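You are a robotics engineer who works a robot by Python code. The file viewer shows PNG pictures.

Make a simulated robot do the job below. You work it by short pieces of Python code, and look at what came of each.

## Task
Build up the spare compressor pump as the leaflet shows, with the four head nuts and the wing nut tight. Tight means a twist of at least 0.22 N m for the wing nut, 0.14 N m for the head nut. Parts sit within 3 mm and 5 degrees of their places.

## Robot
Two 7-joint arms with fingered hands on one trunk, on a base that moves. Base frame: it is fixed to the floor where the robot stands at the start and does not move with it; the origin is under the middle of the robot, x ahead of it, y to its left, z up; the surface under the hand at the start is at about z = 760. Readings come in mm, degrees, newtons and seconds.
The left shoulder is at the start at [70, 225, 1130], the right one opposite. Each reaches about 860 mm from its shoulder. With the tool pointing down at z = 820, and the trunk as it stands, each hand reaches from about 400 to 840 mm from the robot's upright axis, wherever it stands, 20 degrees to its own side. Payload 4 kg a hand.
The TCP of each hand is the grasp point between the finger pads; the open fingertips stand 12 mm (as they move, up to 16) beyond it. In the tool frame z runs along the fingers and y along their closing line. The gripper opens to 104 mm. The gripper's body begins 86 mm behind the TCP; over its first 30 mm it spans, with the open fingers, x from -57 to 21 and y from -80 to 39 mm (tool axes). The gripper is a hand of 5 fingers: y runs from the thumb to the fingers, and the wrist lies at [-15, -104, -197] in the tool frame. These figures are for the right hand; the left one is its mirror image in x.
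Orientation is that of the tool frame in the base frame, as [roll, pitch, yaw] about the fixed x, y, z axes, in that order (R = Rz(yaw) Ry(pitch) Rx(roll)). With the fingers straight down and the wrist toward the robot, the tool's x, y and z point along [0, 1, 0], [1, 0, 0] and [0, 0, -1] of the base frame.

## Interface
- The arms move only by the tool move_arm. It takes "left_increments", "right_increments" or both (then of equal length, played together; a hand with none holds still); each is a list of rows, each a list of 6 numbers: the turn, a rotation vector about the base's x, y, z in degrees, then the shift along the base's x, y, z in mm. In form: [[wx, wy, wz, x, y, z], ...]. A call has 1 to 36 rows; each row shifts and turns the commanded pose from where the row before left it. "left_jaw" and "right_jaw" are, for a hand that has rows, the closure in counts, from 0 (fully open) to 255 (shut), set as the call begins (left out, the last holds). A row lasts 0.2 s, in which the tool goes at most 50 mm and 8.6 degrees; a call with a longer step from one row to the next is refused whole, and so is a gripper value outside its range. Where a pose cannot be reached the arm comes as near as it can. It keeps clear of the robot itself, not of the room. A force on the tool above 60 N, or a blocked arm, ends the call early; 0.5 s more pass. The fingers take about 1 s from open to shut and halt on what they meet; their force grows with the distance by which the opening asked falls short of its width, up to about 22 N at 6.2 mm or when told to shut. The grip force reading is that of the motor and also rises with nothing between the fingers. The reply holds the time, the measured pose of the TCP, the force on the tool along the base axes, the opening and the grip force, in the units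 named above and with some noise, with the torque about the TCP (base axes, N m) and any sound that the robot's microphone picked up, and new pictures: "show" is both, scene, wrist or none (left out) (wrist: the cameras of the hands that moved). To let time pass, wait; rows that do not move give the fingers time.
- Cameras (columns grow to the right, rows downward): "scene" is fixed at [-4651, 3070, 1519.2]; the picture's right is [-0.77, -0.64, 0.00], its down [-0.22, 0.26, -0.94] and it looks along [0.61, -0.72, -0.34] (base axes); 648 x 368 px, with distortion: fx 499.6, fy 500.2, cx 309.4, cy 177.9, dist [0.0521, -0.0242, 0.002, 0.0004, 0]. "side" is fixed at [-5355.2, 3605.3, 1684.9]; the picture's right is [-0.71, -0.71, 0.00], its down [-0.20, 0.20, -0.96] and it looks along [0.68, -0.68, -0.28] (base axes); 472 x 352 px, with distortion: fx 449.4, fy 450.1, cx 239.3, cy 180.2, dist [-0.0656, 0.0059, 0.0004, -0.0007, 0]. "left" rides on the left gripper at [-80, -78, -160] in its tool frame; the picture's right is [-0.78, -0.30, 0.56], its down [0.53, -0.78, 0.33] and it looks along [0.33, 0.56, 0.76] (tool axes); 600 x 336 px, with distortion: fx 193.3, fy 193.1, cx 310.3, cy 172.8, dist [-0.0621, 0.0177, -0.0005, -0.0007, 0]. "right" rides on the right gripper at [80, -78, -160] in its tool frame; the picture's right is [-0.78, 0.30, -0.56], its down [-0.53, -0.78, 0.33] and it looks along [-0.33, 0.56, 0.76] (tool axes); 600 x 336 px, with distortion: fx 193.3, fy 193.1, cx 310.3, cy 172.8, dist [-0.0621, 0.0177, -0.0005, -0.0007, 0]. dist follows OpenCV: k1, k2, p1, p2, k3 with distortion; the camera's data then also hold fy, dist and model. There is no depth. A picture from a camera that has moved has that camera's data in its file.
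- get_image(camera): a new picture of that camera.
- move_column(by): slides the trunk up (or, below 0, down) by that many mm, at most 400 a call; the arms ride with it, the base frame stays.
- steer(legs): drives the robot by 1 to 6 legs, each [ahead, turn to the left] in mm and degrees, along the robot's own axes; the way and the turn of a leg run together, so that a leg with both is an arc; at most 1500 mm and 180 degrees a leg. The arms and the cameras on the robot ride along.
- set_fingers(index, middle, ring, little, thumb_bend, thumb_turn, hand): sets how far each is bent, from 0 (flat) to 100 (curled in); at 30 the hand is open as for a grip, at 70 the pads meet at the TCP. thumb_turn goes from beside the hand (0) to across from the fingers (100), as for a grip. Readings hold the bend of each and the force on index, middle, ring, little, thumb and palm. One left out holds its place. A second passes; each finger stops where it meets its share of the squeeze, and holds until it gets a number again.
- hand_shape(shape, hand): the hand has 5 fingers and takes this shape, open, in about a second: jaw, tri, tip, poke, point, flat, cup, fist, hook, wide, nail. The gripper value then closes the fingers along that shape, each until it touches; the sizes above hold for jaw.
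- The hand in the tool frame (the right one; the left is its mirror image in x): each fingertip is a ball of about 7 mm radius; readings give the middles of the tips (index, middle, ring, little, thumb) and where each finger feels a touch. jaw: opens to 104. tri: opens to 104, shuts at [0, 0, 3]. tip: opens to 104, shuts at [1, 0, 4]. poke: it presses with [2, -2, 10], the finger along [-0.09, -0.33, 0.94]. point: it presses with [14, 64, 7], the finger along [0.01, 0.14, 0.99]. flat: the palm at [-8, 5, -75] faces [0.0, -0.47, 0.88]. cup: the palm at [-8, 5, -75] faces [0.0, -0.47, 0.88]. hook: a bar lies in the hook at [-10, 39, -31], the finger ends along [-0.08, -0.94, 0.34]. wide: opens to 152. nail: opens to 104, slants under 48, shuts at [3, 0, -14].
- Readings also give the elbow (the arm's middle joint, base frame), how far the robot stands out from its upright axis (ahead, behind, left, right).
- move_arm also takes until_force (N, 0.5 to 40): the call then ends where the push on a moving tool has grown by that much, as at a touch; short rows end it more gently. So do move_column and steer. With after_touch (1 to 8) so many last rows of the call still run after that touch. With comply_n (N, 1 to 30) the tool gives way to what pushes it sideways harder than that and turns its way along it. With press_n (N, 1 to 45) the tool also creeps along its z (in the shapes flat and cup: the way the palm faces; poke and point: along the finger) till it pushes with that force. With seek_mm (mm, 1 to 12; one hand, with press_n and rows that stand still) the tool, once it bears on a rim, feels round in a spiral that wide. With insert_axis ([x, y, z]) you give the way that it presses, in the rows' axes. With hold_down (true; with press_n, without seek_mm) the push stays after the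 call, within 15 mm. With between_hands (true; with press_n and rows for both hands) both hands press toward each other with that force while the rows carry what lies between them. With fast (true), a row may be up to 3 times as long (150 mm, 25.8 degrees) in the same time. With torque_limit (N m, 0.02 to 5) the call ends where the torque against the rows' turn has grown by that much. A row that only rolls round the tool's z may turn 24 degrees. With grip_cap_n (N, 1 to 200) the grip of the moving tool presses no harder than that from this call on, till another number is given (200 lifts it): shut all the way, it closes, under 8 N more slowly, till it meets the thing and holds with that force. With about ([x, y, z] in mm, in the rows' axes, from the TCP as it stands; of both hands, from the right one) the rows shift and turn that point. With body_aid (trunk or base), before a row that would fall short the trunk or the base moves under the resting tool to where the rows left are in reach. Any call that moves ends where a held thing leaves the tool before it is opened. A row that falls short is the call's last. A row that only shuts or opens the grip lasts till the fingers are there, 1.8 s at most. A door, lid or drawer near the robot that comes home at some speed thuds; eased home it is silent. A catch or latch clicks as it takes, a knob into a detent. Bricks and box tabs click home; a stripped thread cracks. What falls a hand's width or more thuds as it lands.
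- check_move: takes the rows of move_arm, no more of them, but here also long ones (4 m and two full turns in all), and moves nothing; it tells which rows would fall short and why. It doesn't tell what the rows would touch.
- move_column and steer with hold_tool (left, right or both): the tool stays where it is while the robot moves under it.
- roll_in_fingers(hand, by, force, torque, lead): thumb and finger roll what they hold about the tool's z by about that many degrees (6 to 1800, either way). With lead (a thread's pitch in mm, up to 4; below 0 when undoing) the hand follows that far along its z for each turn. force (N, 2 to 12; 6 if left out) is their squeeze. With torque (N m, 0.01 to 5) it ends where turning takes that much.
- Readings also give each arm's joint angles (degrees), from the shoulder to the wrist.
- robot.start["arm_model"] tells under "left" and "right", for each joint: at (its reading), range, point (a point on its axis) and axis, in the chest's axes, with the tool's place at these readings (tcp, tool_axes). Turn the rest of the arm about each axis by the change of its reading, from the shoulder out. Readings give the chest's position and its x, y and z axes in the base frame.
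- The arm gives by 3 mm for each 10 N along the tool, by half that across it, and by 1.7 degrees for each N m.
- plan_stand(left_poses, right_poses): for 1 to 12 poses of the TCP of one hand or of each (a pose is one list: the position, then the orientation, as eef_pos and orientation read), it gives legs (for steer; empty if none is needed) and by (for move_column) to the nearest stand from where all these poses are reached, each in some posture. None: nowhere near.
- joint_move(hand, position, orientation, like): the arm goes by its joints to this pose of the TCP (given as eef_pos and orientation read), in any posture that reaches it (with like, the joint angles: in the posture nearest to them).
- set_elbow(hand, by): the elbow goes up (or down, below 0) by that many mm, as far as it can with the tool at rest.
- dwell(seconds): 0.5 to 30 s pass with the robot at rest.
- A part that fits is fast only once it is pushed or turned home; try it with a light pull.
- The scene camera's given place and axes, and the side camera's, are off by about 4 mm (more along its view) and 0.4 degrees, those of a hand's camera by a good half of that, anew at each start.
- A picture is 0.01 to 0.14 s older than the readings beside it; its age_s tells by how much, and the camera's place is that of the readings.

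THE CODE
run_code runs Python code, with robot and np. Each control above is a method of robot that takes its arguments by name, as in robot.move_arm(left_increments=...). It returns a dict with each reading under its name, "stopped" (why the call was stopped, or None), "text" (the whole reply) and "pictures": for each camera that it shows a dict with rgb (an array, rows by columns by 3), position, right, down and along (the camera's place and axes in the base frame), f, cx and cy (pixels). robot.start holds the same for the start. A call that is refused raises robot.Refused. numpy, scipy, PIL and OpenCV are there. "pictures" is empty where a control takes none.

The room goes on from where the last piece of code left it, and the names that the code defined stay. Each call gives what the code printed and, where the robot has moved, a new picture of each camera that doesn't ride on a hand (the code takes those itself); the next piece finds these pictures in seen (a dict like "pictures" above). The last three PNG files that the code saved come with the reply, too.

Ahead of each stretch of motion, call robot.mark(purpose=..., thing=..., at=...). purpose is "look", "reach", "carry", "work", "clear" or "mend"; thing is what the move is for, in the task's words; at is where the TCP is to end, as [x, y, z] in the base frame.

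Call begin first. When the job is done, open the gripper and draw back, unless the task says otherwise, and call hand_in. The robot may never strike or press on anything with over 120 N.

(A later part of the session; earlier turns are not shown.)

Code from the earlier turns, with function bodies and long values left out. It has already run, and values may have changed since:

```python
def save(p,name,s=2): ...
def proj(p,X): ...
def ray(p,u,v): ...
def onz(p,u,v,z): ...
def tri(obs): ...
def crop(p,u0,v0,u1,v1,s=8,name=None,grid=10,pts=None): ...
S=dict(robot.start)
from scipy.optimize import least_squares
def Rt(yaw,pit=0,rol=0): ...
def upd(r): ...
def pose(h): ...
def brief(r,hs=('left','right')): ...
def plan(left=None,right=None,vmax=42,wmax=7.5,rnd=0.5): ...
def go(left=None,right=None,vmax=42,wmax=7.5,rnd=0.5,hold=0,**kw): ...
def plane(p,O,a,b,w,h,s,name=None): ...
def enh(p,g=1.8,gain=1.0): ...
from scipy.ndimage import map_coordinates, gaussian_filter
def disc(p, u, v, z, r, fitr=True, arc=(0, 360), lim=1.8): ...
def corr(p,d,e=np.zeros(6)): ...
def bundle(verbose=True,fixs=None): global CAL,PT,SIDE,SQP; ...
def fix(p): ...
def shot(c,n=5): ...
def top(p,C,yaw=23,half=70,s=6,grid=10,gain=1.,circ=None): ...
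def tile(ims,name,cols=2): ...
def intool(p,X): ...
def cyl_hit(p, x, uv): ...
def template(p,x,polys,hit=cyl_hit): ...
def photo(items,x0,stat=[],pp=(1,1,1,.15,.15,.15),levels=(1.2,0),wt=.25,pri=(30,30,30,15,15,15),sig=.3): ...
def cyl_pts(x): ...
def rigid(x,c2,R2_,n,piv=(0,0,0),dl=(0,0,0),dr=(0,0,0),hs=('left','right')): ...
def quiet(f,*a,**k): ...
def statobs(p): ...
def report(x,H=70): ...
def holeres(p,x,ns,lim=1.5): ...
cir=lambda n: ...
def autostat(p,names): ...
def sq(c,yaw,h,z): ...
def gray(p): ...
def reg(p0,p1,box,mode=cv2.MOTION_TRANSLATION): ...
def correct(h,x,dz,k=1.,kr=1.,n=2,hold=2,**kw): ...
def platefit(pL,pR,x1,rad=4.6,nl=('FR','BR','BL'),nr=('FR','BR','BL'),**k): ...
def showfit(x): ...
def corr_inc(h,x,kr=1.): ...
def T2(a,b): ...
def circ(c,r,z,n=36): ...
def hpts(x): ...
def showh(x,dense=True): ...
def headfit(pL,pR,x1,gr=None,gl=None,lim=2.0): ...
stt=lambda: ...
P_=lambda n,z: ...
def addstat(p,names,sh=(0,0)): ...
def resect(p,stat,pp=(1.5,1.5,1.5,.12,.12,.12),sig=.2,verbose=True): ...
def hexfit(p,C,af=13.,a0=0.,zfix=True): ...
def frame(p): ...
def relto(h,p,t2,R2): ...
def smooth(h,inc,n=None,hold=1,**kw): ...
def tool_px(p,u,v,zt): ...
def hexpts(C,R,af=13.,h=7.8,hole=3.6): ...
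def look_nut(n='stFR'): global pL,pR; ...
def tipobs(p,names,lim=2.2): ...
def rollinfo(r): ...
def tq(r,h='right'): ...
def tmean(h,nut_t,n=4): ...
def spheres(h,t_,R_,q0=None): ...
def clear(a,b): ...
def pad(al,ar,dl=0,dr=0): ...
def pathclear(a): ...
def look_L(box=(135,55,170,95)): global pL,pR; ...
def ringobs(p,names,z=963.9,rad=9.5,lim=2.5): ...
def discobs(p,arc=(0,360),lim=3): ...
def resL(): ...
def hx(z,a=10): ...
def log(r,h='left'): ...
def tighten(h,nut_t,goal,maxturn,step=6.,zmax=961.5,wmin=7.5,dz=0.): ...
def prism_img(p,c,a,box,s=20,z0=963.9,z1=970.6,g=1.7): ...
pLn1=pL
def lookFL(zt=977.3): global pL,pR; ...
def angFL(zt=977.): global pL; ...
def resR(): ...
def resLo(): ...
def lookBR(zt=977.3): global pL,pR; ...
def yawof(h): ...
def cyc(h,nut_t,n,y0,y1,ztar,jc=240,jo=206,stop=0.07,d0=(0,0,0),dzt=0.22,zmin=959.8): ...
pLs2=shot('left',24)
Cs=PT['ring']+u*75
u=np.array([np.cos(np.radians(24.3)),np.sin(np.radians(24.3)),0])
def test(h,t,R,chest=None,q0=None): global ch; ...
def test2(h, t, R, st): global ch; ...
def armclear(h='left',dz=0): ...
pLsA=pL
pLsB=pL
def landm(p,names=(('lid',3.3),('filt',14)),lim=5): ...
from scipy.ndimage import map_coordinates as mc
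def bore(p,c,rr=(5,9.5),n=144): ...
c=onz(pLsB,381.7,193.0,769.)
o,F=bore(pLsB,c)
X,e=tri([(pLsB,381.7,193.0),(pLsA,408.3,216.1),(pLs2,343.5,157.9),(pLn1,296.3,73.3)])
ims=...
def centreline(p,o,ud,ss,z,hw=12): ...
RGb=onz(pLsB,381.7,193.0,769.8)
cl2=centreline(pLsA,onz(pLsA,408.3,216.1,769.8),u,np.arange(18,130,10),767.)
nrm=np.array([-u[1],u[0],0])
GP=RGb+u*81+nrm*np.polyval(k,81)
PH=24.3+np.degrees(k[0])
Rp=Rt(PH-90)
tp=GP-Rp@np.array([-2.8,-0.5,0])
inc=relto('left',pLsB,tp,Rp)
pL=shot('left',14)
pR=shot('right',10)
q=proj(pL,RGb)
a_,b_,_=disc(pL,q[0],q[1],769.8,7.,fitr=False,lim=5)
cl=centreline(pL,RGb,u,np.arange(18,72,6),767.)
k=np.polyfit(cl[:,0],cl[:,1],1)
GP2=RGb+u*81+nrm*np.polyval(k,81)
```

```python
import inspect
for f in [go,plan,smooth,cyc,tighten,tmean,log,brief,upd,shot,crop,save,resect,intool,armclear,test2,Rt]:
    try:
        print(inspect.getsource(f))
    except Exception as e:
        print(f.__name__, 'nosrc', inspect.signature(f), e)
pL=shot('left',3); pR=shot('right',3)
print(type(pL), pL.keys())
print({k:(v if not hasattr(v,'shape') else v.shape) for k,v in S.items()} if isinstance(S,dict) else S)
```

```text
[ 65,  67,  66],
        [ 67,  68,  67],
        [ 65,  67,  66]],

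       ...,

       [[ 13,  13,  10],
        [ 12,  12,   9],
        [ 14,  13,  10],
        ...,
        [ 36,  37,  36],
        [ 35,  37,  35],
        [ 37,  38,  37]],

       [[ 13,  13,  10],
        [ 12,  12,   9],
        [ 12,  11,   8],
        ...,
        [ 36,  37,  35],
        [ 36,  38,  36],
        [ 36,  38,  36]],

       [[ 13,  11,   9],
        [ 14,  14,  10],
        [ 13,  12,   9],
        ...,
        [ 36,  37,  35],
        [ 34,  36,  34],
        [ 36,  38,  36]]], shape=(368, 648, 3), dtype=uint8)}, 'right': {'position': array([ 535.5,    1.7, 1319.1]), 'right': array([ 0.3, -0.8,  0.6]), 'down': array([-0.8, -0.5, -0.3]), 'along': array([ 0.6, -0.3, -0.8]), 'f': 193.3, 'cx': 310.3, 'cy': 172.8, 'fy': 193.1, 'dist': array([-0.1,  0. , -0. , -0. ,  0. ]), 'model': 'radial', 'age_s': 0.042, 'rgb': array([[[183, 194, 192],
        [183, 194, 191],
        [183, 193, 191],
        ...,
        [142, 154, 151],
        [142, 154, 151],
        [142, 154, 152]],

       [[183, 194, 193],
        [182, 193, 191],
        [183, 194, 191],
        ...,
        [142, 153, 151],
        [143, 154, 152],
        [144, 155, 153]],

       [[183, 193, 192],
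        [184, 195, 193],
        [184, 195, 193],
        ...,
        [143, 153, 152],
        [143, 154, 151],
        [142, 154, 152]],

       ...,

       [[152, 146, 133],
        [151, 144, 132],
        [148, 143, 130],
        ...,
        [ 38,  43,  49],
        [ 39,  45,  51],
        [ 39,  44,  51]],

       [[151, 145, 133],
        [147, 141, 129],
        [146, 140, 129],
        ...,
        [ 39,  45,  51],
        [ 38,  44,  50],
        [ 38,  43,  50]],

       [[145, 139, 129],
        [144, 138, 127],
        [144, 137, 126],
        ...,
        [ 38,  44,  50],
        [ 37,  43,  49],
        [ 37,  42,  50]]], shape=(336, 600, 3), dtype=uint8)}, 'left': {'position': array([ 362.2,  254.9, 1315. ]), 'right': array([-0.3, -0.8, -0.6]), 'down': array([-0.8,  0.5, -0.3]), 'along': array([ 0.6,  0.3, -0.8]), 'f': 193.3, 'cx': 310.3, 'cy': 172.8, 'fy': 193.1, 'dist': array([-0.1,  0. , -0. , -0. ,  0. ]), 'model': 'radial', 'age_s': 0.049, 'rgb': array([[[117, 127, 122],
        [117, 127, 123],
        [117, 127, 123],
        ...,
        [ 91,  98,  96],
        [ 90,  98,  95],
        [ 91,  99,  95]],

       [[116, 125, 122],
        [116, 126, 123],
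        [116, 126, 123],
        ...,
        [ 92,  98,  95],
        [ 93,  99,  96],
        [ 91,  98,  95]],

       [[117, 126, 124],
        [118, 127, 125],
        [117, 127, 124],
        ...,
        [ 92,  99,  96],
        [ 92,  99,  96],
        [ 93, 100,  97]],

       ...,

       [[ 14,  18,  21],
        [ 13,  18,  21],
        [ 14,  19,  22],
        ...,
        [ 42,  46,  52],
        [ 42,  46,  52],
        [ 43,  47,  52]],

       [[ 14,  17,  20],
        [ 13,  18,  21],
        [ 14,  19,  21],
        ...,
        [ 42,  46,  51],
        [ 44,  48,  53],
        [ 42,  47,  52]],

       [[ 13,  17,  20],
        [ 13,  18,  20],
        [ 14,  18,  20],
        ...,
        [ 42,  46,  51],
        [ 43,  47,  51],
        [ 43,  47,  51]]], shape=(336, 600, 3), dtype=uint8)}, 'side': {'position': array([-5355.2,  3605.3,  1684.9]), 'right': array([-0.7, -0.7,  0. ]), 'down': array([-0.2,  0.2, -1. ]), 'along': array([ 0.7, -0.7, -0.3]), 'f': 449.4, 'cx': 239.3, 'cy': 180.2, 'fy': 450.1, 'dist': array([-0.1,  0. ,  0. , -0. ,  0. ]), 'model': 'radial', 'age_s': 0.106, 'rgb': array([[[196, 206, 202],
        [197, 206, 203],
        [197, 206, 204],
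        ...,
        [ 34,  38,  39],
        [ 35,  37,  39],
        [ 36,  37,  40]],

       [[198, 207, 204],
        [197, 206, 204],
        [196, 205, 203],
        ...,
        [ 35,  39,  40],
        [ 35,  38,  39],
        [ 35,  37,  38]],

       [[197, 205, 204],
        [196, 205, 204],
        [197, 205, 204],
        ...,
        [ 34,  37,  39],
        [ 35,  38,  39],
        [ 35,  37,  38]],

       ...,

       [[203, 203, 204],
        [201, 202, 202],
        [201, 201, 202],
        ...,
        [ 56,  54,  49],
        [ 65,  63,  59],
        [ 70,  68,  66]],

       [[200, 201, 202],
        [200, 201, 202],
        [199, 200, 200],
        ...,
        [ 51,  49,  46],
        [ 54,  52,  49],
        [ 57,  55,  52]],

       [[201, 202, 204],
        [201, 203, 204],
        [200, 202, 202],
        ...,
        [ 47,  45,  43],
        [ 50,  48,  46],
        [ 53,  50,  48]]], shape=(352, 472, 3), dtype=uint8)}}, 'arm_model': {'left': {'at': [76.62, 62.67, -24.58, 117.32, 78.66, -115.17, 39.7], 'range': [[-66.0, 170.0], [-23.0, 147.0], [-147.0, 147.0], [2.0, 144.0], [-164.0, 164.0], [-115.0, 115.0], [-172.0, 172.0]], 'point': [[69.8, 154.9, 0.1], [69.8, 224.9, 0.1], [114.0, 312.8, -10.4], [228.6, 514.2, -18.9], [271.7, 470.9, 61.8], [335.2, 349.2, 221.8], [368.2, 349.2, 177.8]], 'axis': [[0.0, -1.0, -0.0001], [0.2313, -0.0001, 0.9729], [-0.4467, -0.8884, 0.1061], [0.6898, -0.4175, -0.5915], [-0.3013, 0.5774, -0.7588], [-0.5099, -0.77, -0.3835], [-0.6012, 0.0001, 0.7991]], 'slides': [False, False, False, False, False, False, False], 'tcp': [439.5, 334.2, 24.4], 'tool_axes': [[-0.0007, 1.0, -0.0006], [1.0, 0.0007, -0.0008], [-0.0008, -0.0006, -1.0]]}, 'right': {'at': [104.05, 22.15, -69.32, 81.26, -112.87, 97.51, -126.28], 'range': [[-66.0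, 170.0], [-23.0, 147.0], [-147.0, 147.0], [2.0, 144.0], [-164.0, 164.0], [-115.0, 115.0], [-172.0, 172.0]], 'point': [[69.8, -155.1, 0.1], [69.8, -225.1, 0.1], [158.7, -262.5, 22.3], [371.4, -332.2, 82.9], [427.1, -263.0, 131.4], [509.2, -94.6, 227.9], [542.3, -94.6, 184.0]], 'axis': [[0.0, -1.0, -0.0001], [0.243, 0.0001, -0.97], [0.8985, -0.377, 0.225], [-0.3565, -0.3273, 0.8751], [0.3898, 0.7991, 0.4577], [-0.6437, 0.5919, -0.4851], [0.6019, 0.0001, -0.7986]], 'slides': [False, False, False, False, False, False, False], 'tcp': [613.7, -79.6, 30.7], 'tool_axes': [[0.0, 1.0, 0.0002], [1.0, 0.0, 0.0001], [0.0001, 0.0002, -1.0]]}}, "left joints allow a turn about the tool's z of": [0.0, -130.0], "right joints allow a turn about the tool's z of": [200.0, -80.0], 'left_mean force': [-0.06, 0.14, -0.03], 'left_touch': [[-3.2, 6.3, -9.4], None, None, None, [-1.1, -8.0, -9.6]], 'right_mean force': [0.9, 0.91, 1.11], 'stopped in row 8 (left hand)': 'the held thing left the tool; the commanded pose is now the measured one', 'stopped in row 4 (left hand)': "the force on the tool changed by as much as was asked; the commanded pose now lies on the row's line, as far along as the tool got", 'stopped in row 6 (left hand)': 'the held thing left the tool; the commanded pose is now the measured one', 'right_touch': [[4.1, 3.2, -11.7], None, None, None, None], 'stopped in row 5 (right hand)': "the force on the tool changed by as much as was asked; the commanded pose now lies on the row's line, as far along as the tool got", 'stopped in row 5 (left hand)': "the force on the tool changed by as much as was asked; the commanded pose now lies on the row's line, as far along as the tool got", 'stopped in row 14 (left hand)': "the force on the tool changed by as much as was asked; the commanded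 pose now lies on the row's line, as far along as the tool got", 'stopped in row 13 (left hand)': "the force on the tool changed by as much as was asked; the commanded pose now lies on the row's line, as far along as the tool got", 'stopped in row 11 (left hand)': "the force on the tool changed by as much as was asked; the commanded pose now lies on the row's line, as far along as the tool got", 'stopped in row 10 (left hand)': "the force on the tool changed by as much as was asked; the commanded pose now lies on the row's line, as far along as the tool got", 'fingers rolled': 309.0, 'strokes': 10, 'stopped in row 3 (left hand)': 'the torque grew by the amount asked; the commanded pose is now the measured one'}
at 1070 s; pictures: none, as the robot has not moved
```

```python
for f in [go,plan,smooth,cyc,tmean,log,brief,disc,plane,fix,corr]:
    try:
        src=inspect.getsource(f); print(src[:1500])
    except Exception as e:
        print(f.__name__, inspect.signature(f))
save(pL,'a.png'); save(pR,'b.png')
print(pose('left'),pose('right'),S['left_opening'] if 'left_opening' in S else [k for k in S])
```

```text
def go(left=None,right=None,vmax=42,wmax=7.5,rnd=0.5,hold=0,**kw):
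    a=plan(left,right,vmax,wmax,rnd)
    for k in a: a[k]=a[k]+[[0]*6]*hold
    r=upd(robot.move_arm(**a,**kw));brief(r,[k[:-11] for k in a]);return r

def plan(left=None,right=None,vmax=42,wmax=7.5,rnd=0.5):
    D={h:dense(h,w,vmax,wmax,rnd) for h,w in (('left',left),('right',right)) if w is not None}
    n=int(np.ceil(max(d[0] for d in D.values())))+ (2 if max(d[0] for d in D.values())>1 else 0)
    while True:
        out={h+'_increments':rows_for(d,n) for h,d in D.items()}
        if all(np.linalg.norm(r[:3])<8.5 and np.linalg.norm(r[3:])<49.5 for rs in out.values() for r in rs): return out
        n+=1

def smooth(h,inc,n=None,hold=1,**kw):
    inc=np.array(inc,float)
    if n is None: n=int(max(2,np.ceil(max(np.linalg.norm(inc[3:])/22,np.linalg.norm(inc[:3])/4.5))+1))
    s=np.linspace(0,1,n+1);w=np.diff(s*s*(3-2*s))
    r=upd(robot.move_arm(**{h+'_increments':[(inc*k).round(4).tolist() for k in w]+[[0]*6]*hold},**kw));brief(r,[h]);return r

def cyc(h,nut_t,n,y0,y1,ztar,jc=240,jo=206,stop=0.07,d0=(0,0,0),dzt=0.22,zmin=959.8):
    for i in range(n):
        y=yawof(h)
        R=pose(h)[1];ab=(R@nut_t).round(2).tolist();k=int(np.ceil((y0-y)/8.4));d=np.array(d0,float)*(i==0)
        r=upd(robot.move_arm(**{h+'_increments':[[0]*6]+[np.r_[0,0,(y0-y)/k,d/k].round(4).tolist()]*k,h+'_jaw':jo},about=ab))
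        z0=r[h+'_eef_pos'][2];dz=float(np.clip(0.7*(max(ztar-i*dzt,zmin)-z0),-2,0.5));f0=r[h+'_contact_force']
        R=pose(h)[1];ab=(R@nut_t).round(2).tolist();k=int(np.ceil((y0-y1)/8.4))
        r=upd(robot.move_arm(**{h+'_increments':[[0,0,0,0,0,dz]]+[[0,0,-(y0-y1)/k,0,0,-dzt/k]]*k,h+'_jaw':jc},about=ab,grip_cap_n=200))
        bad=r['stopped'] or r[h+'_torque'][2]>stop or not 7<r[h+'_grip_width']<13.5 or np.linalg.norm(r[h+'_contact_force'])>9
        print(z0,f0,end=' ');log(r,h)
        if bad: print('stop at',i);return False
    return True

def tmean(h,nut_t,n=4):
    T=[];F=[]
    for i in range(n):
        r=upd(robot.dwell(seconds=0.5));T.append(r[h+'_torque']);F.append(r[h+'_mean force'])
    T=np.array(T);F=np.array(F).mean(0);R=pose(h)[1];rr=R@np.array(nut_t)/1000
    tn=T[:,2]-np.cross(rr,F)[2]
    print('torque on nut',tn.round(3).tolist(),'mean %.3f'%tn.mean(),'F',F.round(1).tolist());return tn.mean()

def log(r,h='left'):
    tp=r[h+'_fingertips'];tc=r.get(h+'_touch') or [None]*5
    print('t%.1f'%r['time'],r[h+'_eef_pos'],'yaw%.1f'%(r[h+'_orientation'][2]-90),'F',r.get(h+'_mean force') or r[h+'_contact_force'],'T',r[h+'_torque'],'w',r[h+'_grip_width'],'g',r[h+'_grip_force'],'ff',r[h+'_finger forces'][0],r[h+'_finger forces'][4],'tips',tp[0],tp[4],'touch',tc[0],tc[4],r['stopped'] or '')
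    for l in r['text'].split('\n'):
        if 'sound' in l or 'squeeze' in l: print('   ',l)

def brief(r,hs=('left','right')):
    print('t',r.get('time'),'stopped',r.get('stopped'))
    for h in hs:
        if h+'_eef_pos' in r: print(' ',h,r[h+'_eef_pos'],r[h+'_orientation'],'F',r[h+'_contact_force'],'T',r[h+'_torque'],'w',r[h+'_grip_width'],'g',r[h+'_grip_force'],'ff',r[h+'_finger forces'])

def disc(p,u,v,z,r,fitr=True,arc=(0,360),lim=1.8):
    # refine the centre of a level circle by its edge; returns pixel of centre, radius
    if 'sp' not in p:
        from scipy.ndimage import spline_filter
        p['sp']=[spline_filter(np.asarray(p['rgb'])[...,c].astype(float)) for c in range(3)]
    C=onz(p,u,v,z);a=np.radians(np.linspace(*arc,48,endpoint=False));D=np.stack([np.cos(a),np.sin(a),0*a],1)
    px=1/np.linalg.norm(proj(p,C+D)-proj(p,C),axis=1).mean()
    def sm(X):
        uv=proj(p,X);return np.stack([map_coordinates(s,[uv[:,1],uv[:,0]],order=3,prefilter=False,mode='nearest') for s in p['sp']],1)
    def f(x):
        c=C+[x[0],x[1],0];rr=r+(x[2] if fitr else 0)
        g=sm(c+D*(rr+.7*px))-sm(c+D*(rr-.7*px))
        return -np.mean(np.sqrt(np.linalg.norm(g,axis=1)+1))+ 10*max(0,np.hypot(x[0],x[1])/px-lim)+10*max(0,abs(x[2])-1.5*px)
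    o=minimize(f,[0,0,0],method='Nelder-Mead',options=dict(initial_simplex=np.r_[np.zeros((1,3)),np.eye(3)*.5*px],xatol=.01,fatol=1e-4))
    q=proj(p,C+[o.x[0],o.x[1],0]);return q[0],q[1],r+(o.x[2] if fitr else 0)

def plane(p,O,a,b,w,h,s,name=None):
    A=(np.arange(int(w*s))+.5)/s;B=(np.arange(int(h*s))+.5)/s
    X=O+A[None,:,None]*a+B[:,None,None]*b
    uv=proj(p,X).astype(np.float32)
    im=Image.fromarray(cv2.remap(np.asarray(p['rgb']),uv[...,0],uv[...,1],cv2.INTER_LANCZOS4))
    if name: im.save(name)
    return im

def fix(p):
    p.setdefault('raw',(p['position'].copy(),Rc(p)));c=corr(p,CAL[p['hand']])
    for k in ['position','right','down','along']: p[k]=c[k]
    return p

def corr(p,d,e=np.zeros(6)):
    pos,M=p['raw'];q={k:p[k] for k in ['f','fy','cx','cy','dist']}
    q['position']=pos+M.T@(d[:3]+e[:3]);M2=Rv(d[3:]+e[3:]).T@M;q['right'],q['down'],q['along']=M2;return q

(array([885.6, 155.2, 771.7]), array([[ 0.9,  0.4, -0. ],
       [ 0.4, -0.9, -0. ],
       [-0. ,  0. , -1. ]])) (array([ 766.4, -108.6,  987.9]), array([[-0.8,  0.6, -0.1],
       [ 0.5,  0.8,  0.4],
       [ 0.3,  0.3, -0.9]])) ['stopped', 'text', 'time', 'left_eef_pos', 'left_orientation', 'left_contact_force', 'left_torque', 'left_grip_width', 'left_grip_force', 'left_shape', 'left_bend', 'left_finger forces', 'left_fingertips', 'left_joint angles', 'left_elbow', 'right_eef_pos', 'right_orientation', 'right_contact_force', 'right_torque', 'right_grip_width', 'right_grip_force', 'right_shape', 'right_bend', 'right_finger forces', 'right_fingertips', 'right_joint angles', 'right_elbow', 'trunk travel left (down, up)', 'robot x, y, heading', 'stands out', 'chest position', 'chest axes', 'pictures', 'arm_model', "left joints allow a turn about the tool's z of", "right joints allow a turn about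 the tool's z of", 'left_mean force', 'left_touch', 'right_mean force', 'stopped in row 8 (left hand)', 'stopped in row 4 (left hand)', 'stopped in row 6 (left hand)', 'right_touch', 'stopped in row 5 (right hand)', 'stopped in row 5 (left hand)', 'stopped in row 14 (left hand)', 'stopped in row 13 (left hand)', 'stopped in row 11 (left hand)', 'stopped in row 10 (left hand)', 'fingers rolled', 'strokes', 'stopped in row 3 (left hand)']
at 1070 s; pictures: a.png, b.png
```

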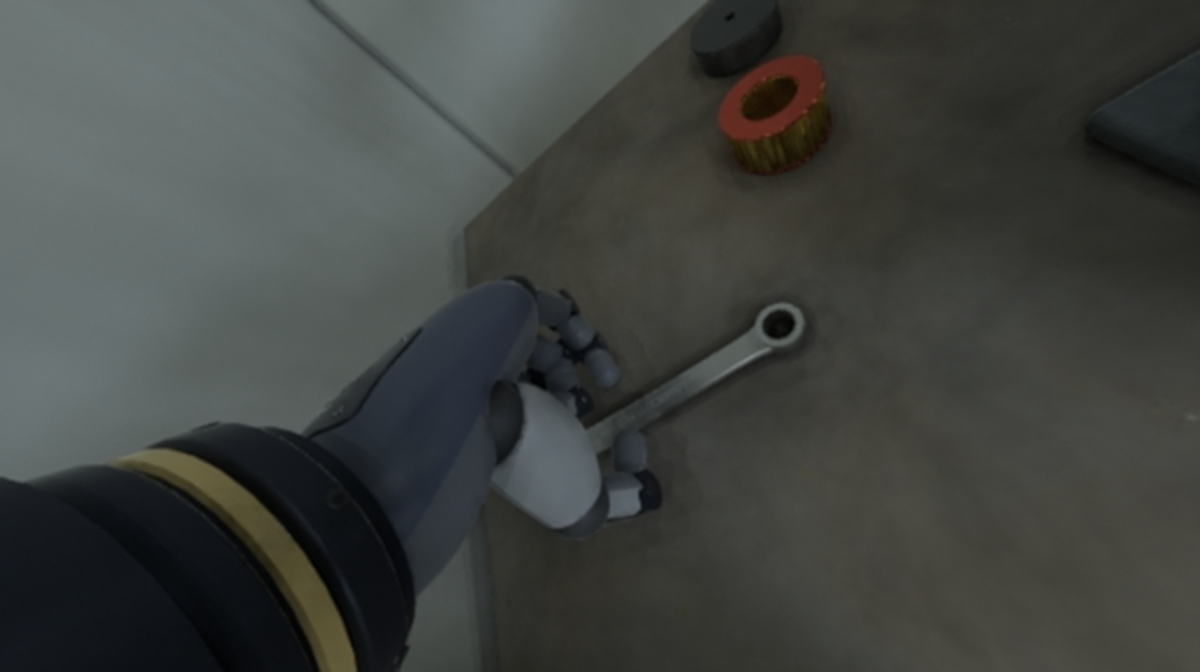

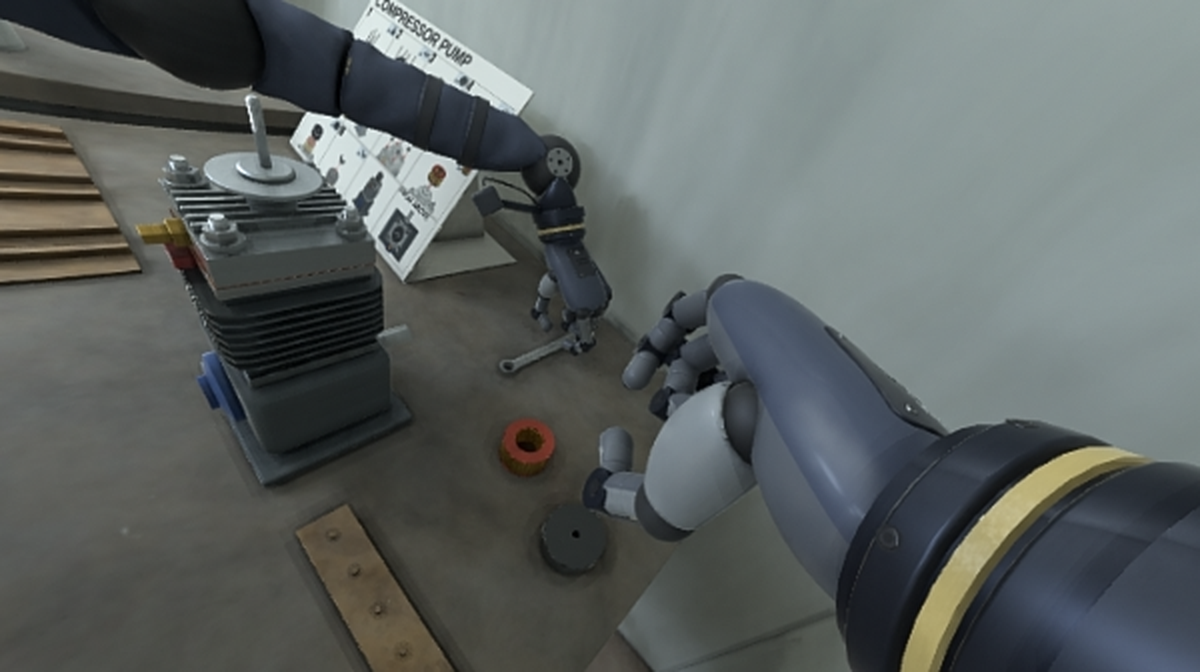

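```python
robot.mark(purpose="reach",thing="ring spanner",at=[885.6,155.2,756])
r=smooth('left',[0,0,0,0,0,-12.5],n=3,hold=0);log(r)
r=upd(robot.move_arm(left_increments=[[0]*6]*5,press_n=3));log(r)
print(armclear('left')[0])
pL=shot('left',3);crop(pL,250,130,430,270,6,'a.png')
```

```text
t 1071.2 stopped None
  left [886.0, 154.4, 759.7] [180.0, 0.1, 24.9] F [-0.4, -0.8, -0.1] T [0.0, 0.0, 0.03] w 24.5 g 0.0 ff [0.0, 0.1, 0.0, 0.0, 0.1, 0.0]
t1071.2 [886.0, 154.4, 759.7] yaw-65.1 F [-0.4, -0.8, -0.1] T [0.0, 0.0, 0.03] w 24.5 g 0.0 ff 0.0 0.1 tips [-3.2, 20.1, -14.1] [-2.6, -19.5, -14.4] touch None None 
t1072.5 [886.2, 154.8, 753.6] yaw-65.1 F [0.29, 0.11, 0.14] T [-0.02, 0.0, -0.01] w 24.5 g 0.1 ff 1.2 0.0 tips [-2.9, 20.0, -14.6] [-2.6, -19.5, -14.4] touch [-5.8, 16.5, -5.8] None 
wrist [856. 256. 951.] elbow [550. 288. 998.] axis-leaflet 65 axis-pump 123
at 1073 s; pictures: scene, side, a.png
```

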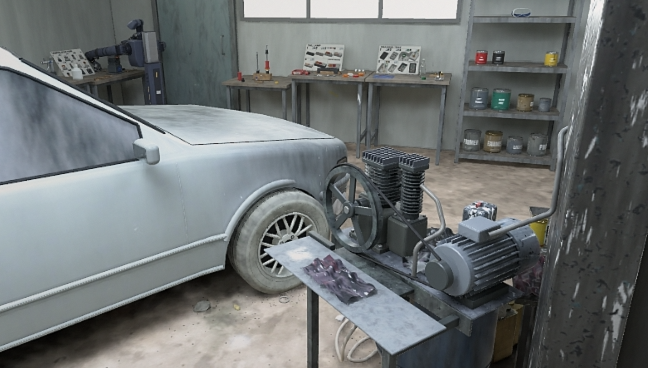

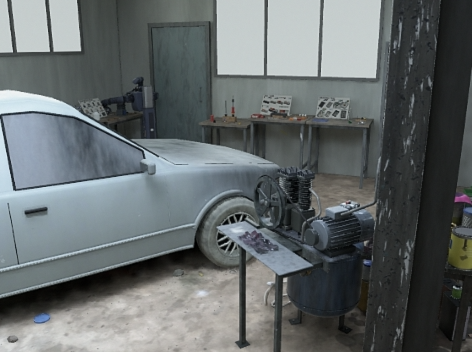

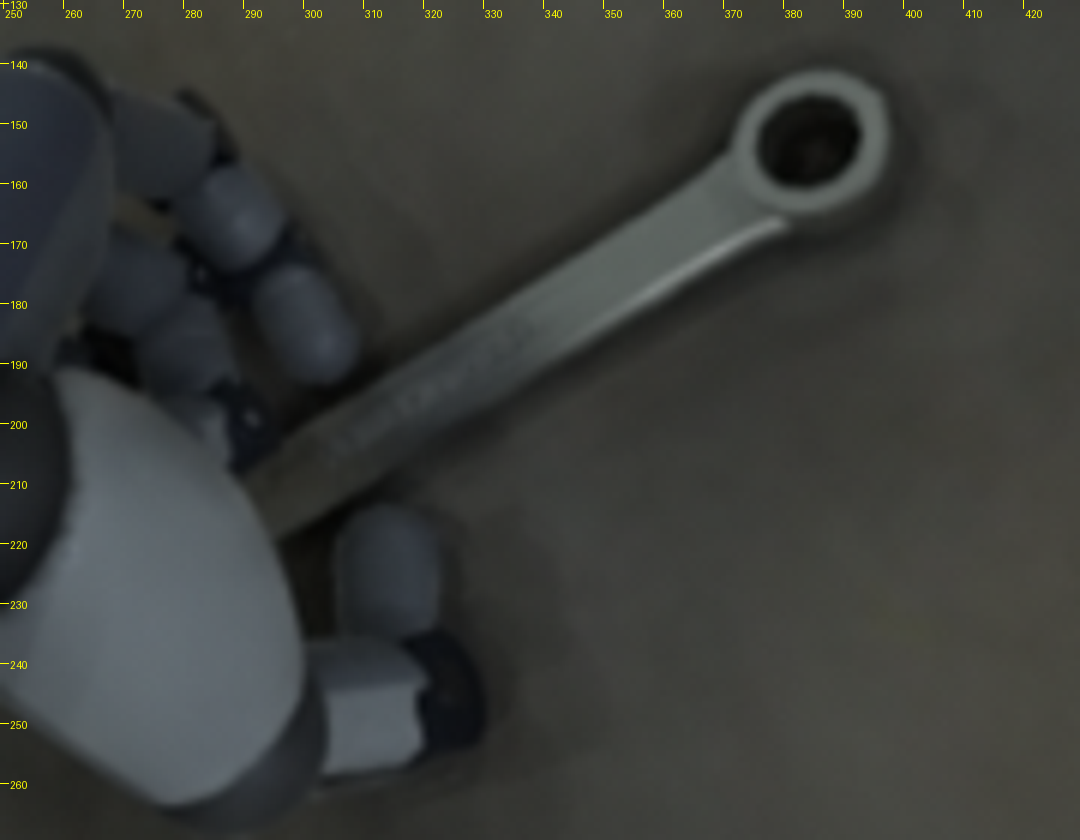

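```python
r=upd(robot.move_arm(left_increments=[[0]*6]*6,left_jaw=255,grip_cap_n=7,press_n=3));log(r)
pL=shot('left',3);crop(pL,250,130,430,270,6,'a.png')
pR=shot('right',3);crop(pR,230,130,330,210,10,'b.png')
```

```text
t1074.7 [886.3, 154.9, 753.1] yaw-65.1 F [0.08, -0.13, 3.08] T [-0.02, 0.06, -0.05] w 9.2 g 5.2 ff 6.1 5.9 tips [-3.8, 9.7, -14.6] [-3.3, -12.4, -16.0] touch [-3.1, 6.4, -10.8] [-2.6, -7.4, -12.3]
at 1075 s; pictures: scene, side, a.png, b.png
```

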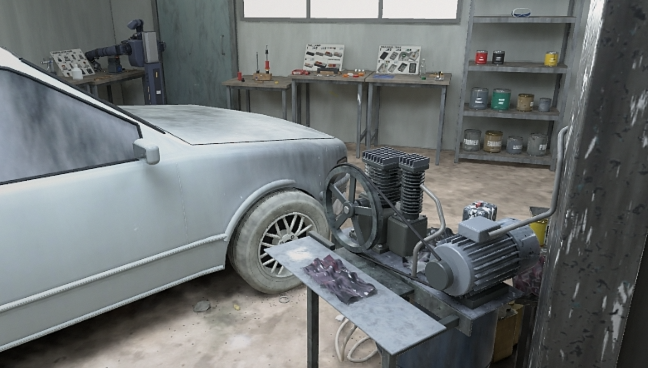

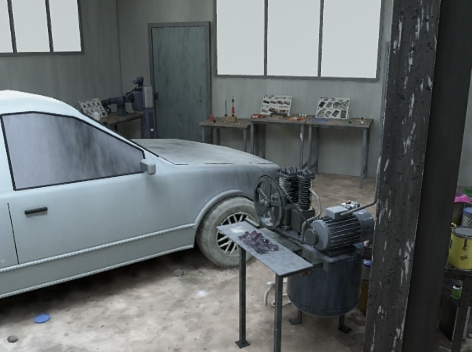

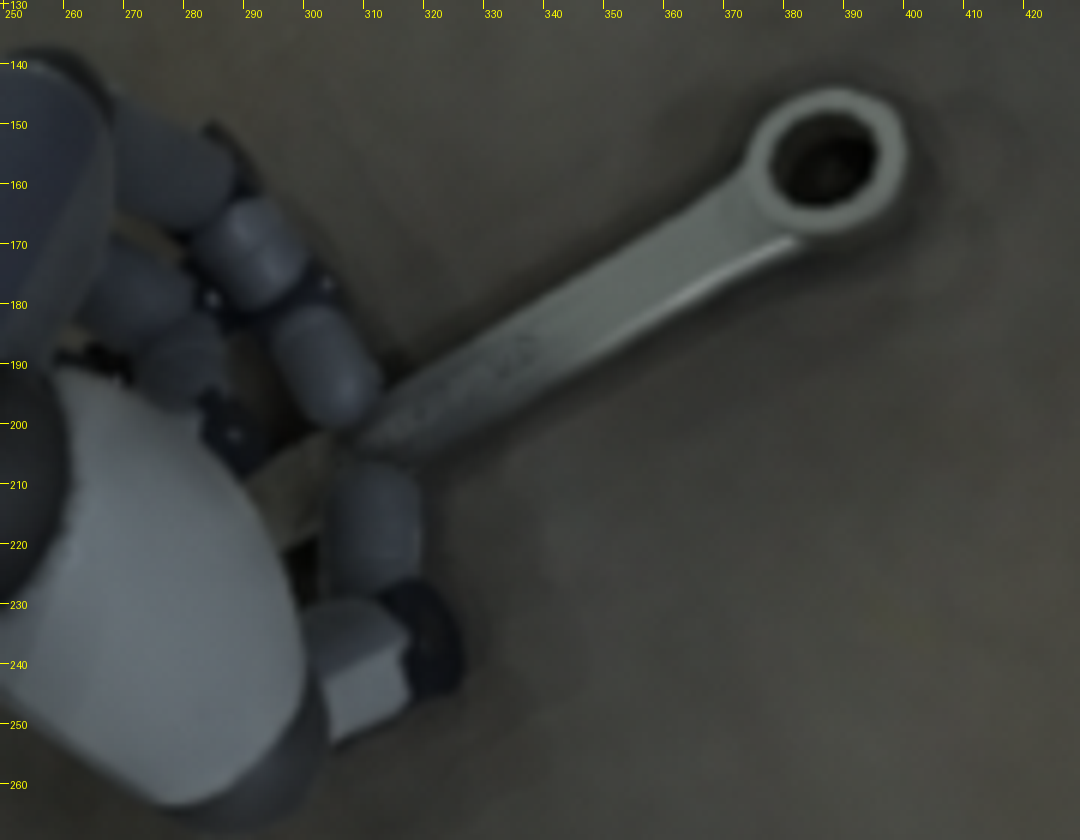

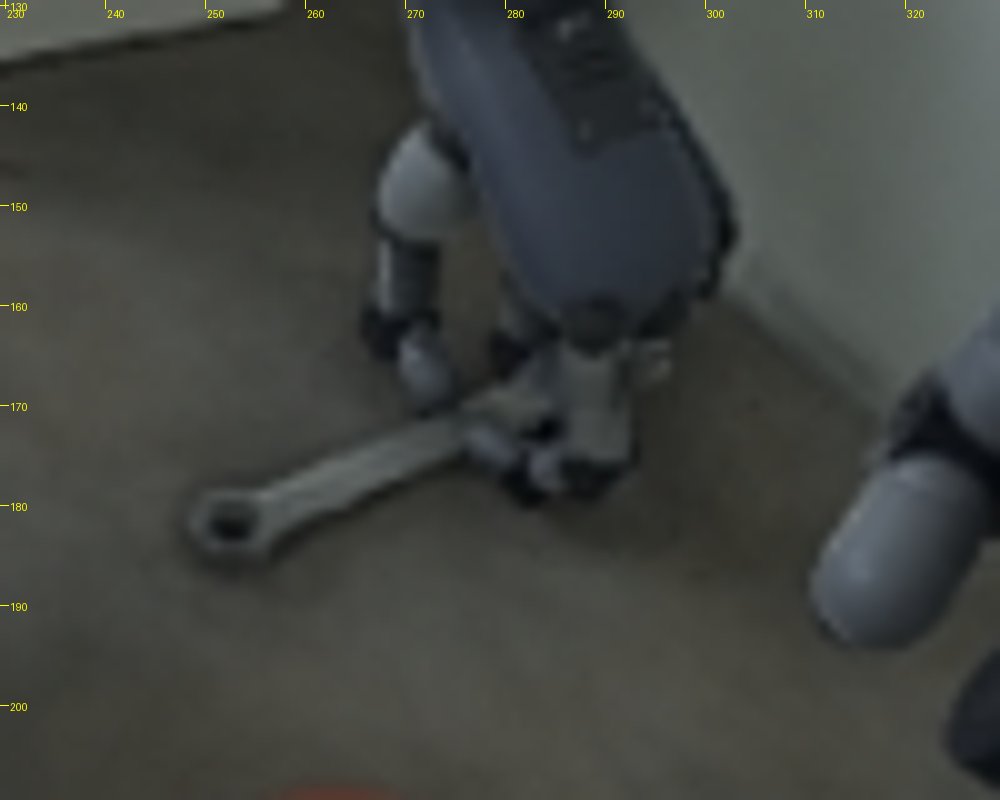

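```python
robot.mark(purpose="carry",thing="ring spanner",at=[886,155,778])
r=upd(robot.move_arm(left_increments=[[0,0,0,0,0,4],[0,0,0,0,0,6],[0,0,0,0,0,6]],grip_cap_n=10));log(r)
pL=shot('left',3);crop(pL,250,110,450,270,5,'a.png')
pR=shot('right',3);crop(pR,230,130,330,210,10,'b.png')
```

```text
t1075.8 [886.0, 154.3, 768.1] yaw-65.1 F [-0.4, 0.3, -0.2] T [0.01, 0.01, -0.01] w 6.1 g 9.5 ff 8.2 7.8 tips [-4.0, 8.4, -14.8] [-1.7, -13.5, -14.2] touch [-2.4, 2.7, -11.4] [-2.8, -8.7, -6.9]
at 1076 s; pictures: scene, side, a.png, b.png
```

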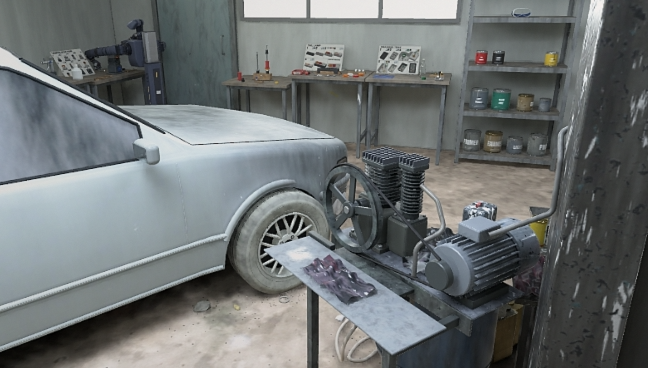

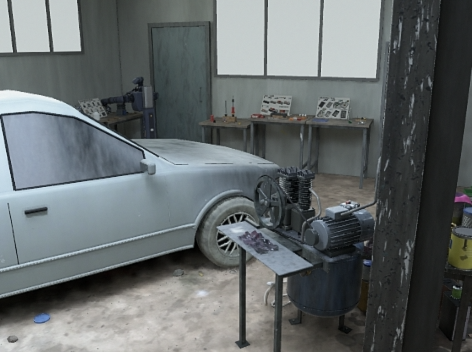

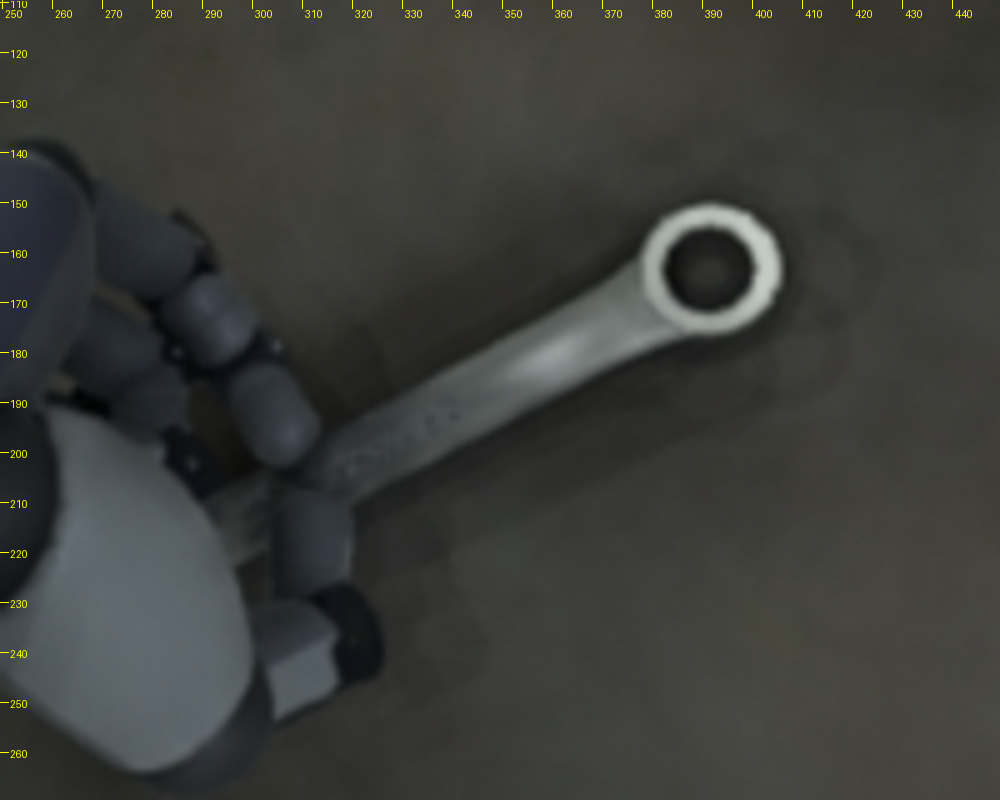

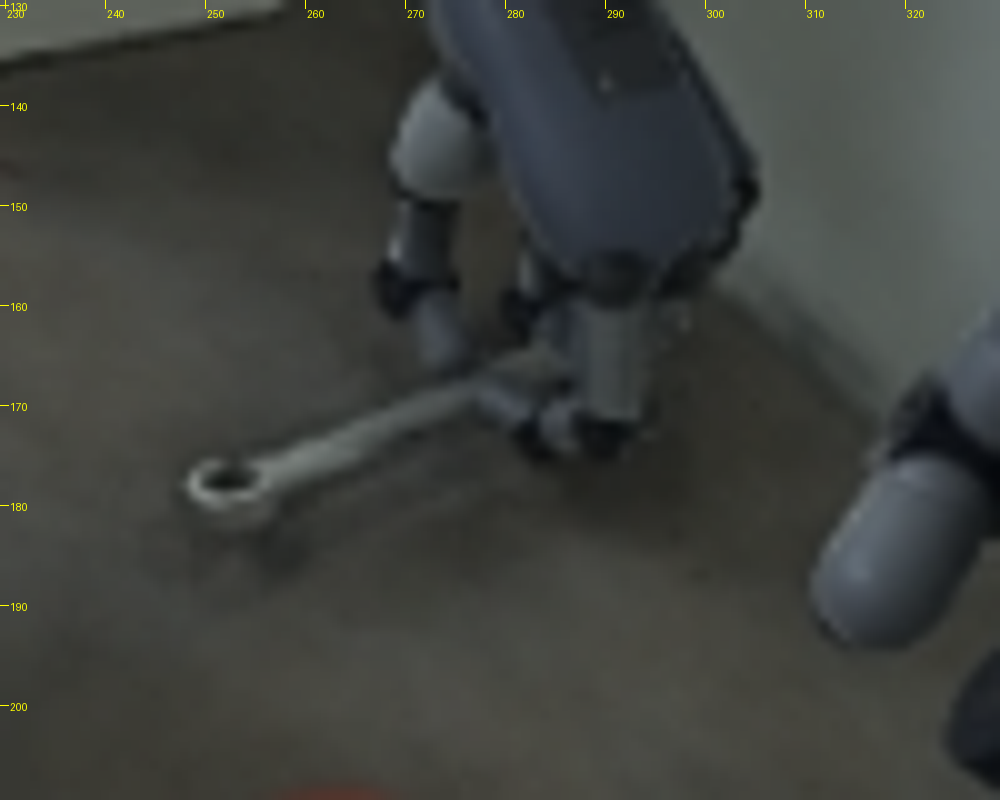

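```python
pL0=pL
for i in range(2):
    r=upd(robot.dwell(seconds=0.7));log(r)
pL=shot('left',3);crop(enh(pL,1.4),250,110,450,270,5,'a.png')
pR=shot('right',3);crop(enh(pR,1.4),230,130,330,210,10,'b.png')
```

```text
t1076.5 [886.1, 154.7, 768.1] yaw-65.1 F [0.3, -0.1, -0.76] T [0.02, 0.02, -0.01] w 5.4 g 10.0 ff 10.2 9.7 tips [-4.0, 8.4, -14.8] [-3.3, -13.1, -14.6] touch [-3.5, 2.5, -12.0] [-2.3, -8.0, -7.0] 
t1077.2 [886.1, 154.6, 768.0] yaw-65.1 F [-0.24, -0.01, -0.78] T [0.0, 0.03, -0.01] w 5.4 g 10.1 ff 10.2 9.7 tips [-4.0, 8.4, -14.8] [-3.3, -13.1, -14.6] touch [-3.0, 2.7, -12.2] [-3.7, -8.4, -6.9]
at 1077 s; pictures: scene, side, a.png, b.png
```

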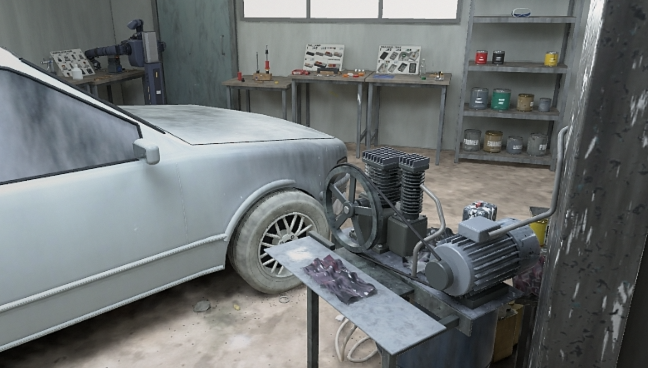

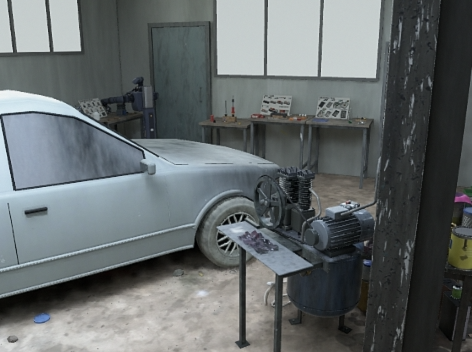

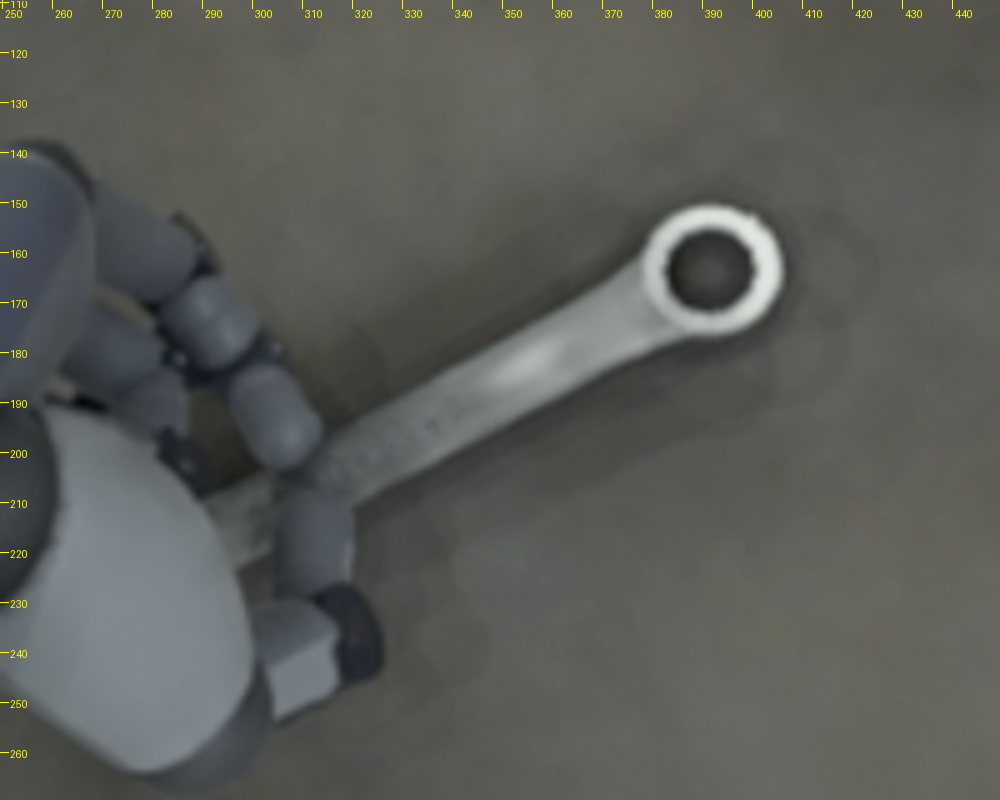

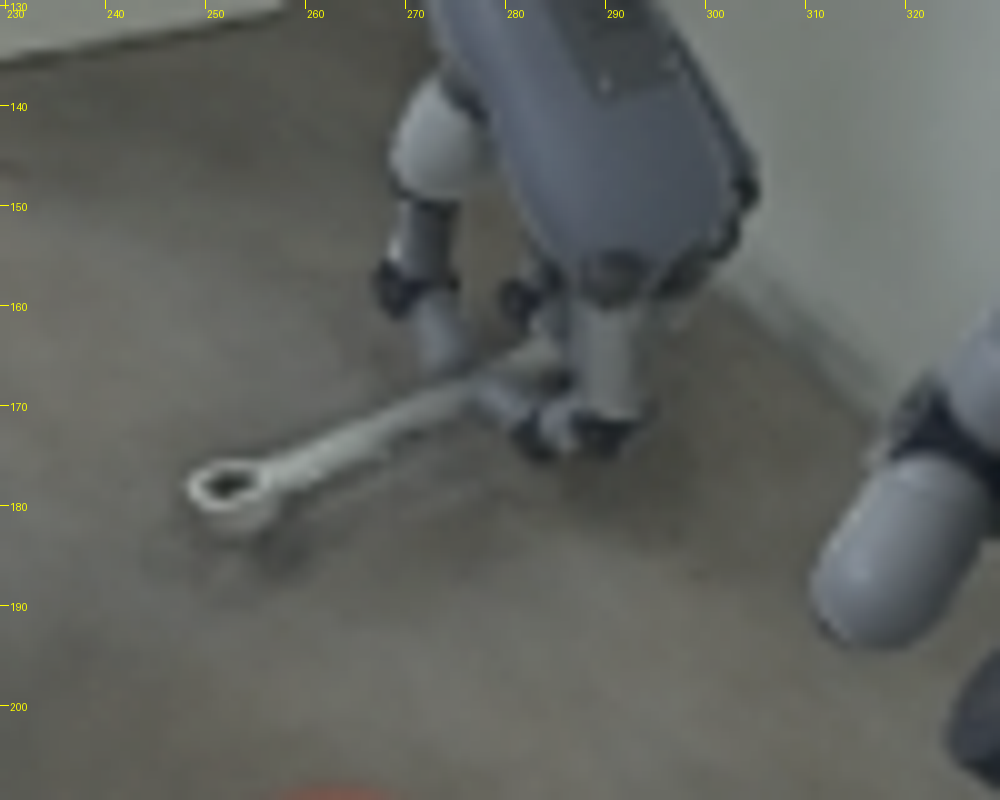

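```python
pL=shot('left',6);pR=shot('right',6)
print(resect(pL,landm(pL)))
print(resect(pR,discobs(pR)*2+tipobs(pR,['cst','stFL','stFR'],lim=3)+landm(pR)))
from scipy.ndimage import spline_filter
def gray(p):
    if 'gs' not in p: p['gs']=spline_filter(np.asarray(p['rgb']).astype(float).mean(2))
    return p['gs']
def samp(p,uv): return map_coordinates(gray(p),[uv[...,1].ravel(),uv[...,0].ravel()],order=3,prefilter=False,mode='nearest').reshape(uv.shape[:-1])
def radial_edges(p,c,r0,r1,sign,angs):
    out=[]
    rr=np.arange(r0,r1,.05)
    for a in angs:
        d=np.array([np.cos(np.radians(a)),np.sin(np.radians(a))]);g=np.gradient(samp(p,np.array(c)+rr[:,None]*d))*sign
        out.append(np.array(c)+rr[g.argmax()]*d)
    return np.array(out)
c0=(391.7,163.4)
Eo=radial_edges(pL,c0,11,16.5,-1,np.arange(-160,110,10));Ei=radial_edges(pL,c0,6,11,1,np.arange(0,360,10))
def circfit(p,E,n,rad):
    D=np.array([ray(p,*e) for e in E]);n=np.array(n)/np.linalg.norm(n)
    def f(C):
        X=p['position']+D*(((C-p['position'])@n)/(D@n))[:,None];return np.linalg.norm(X-C,axis=1)-rad
    o=least_squares(f,p['position']+D.mean(0)*170,loss='soft_l1',f_scale=.2);return o.x,np.std(o.fun)
t_,R_=frame(pL)
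for rol in (15,20,25,30,35):
    n=R_@np.array([0,-np.sin(np.radians(rol)),-np.cos(np.radians(rol))])
    C,s=circfit(pL,Eo,n,10.75);C2,s2=circfit(pL,Ei,n,7.0)
    print(rol,intool(pL,C)[0].round(1),round(s,3),intool(pL,C2)[0].round(1),round(s2,3))
X,e=tri([(pL,*c0),(pR,252.3,177.9)]);print(X,e,intool(pL,X)[0],t_)
tile([crop(enh(pL,1.4),370,143,413,186,14),crop(enh(pR,1.4),238,163,281,206,14)],'a.png')
```

```text
resect [-0.09, -2.85, 0.57, -0.08, 0.01, 0.0] lid(0.1,0.4) filt(-0.1,-0.4)
[-0.1 -2.9  0.6 -0.1  0.   0. ]
resect [0.76, -0.0, 0.4, -0.02, -0.06, 0.13] disc(0.4,0.5) disc(0.4,0.5) cst(0.1,-0.1) stFL(-0.5,-0.2) stFR(-0.3,-0.2) lid(-0.1,0.1) filt(0.0,-0.3)
[ 0.8 -0.   0.4 -0.  -0.1  0.1]
15 [-84.2  -7.   -6.5] 0.129 [-84.1  -8.9 -10.6] 0.1
20 [-84.3  -6.3  -5. ] 0.139 [-84.1  -8.5  -9.7] 0.095
25 [-84.3  -6.2  -4.5] 0.146 [-84.1  -8.4  -9.3] 0.094
30 [-84.3  -6.4  -4.9] 0.148 [-84.1  -8.5  -9.6] 0.092
35 [-84.2  -7.1  -6.2] 0.147 [-84.1  -9.  -10.4] 0.093
[806.1 124.2 778.1] [[0.1, 0.0], [0.0, -0.0]] [-84.5  -8.5  -9.4] [886.3 152.4 768.7]
at 1077 s; pictures: a.png
```

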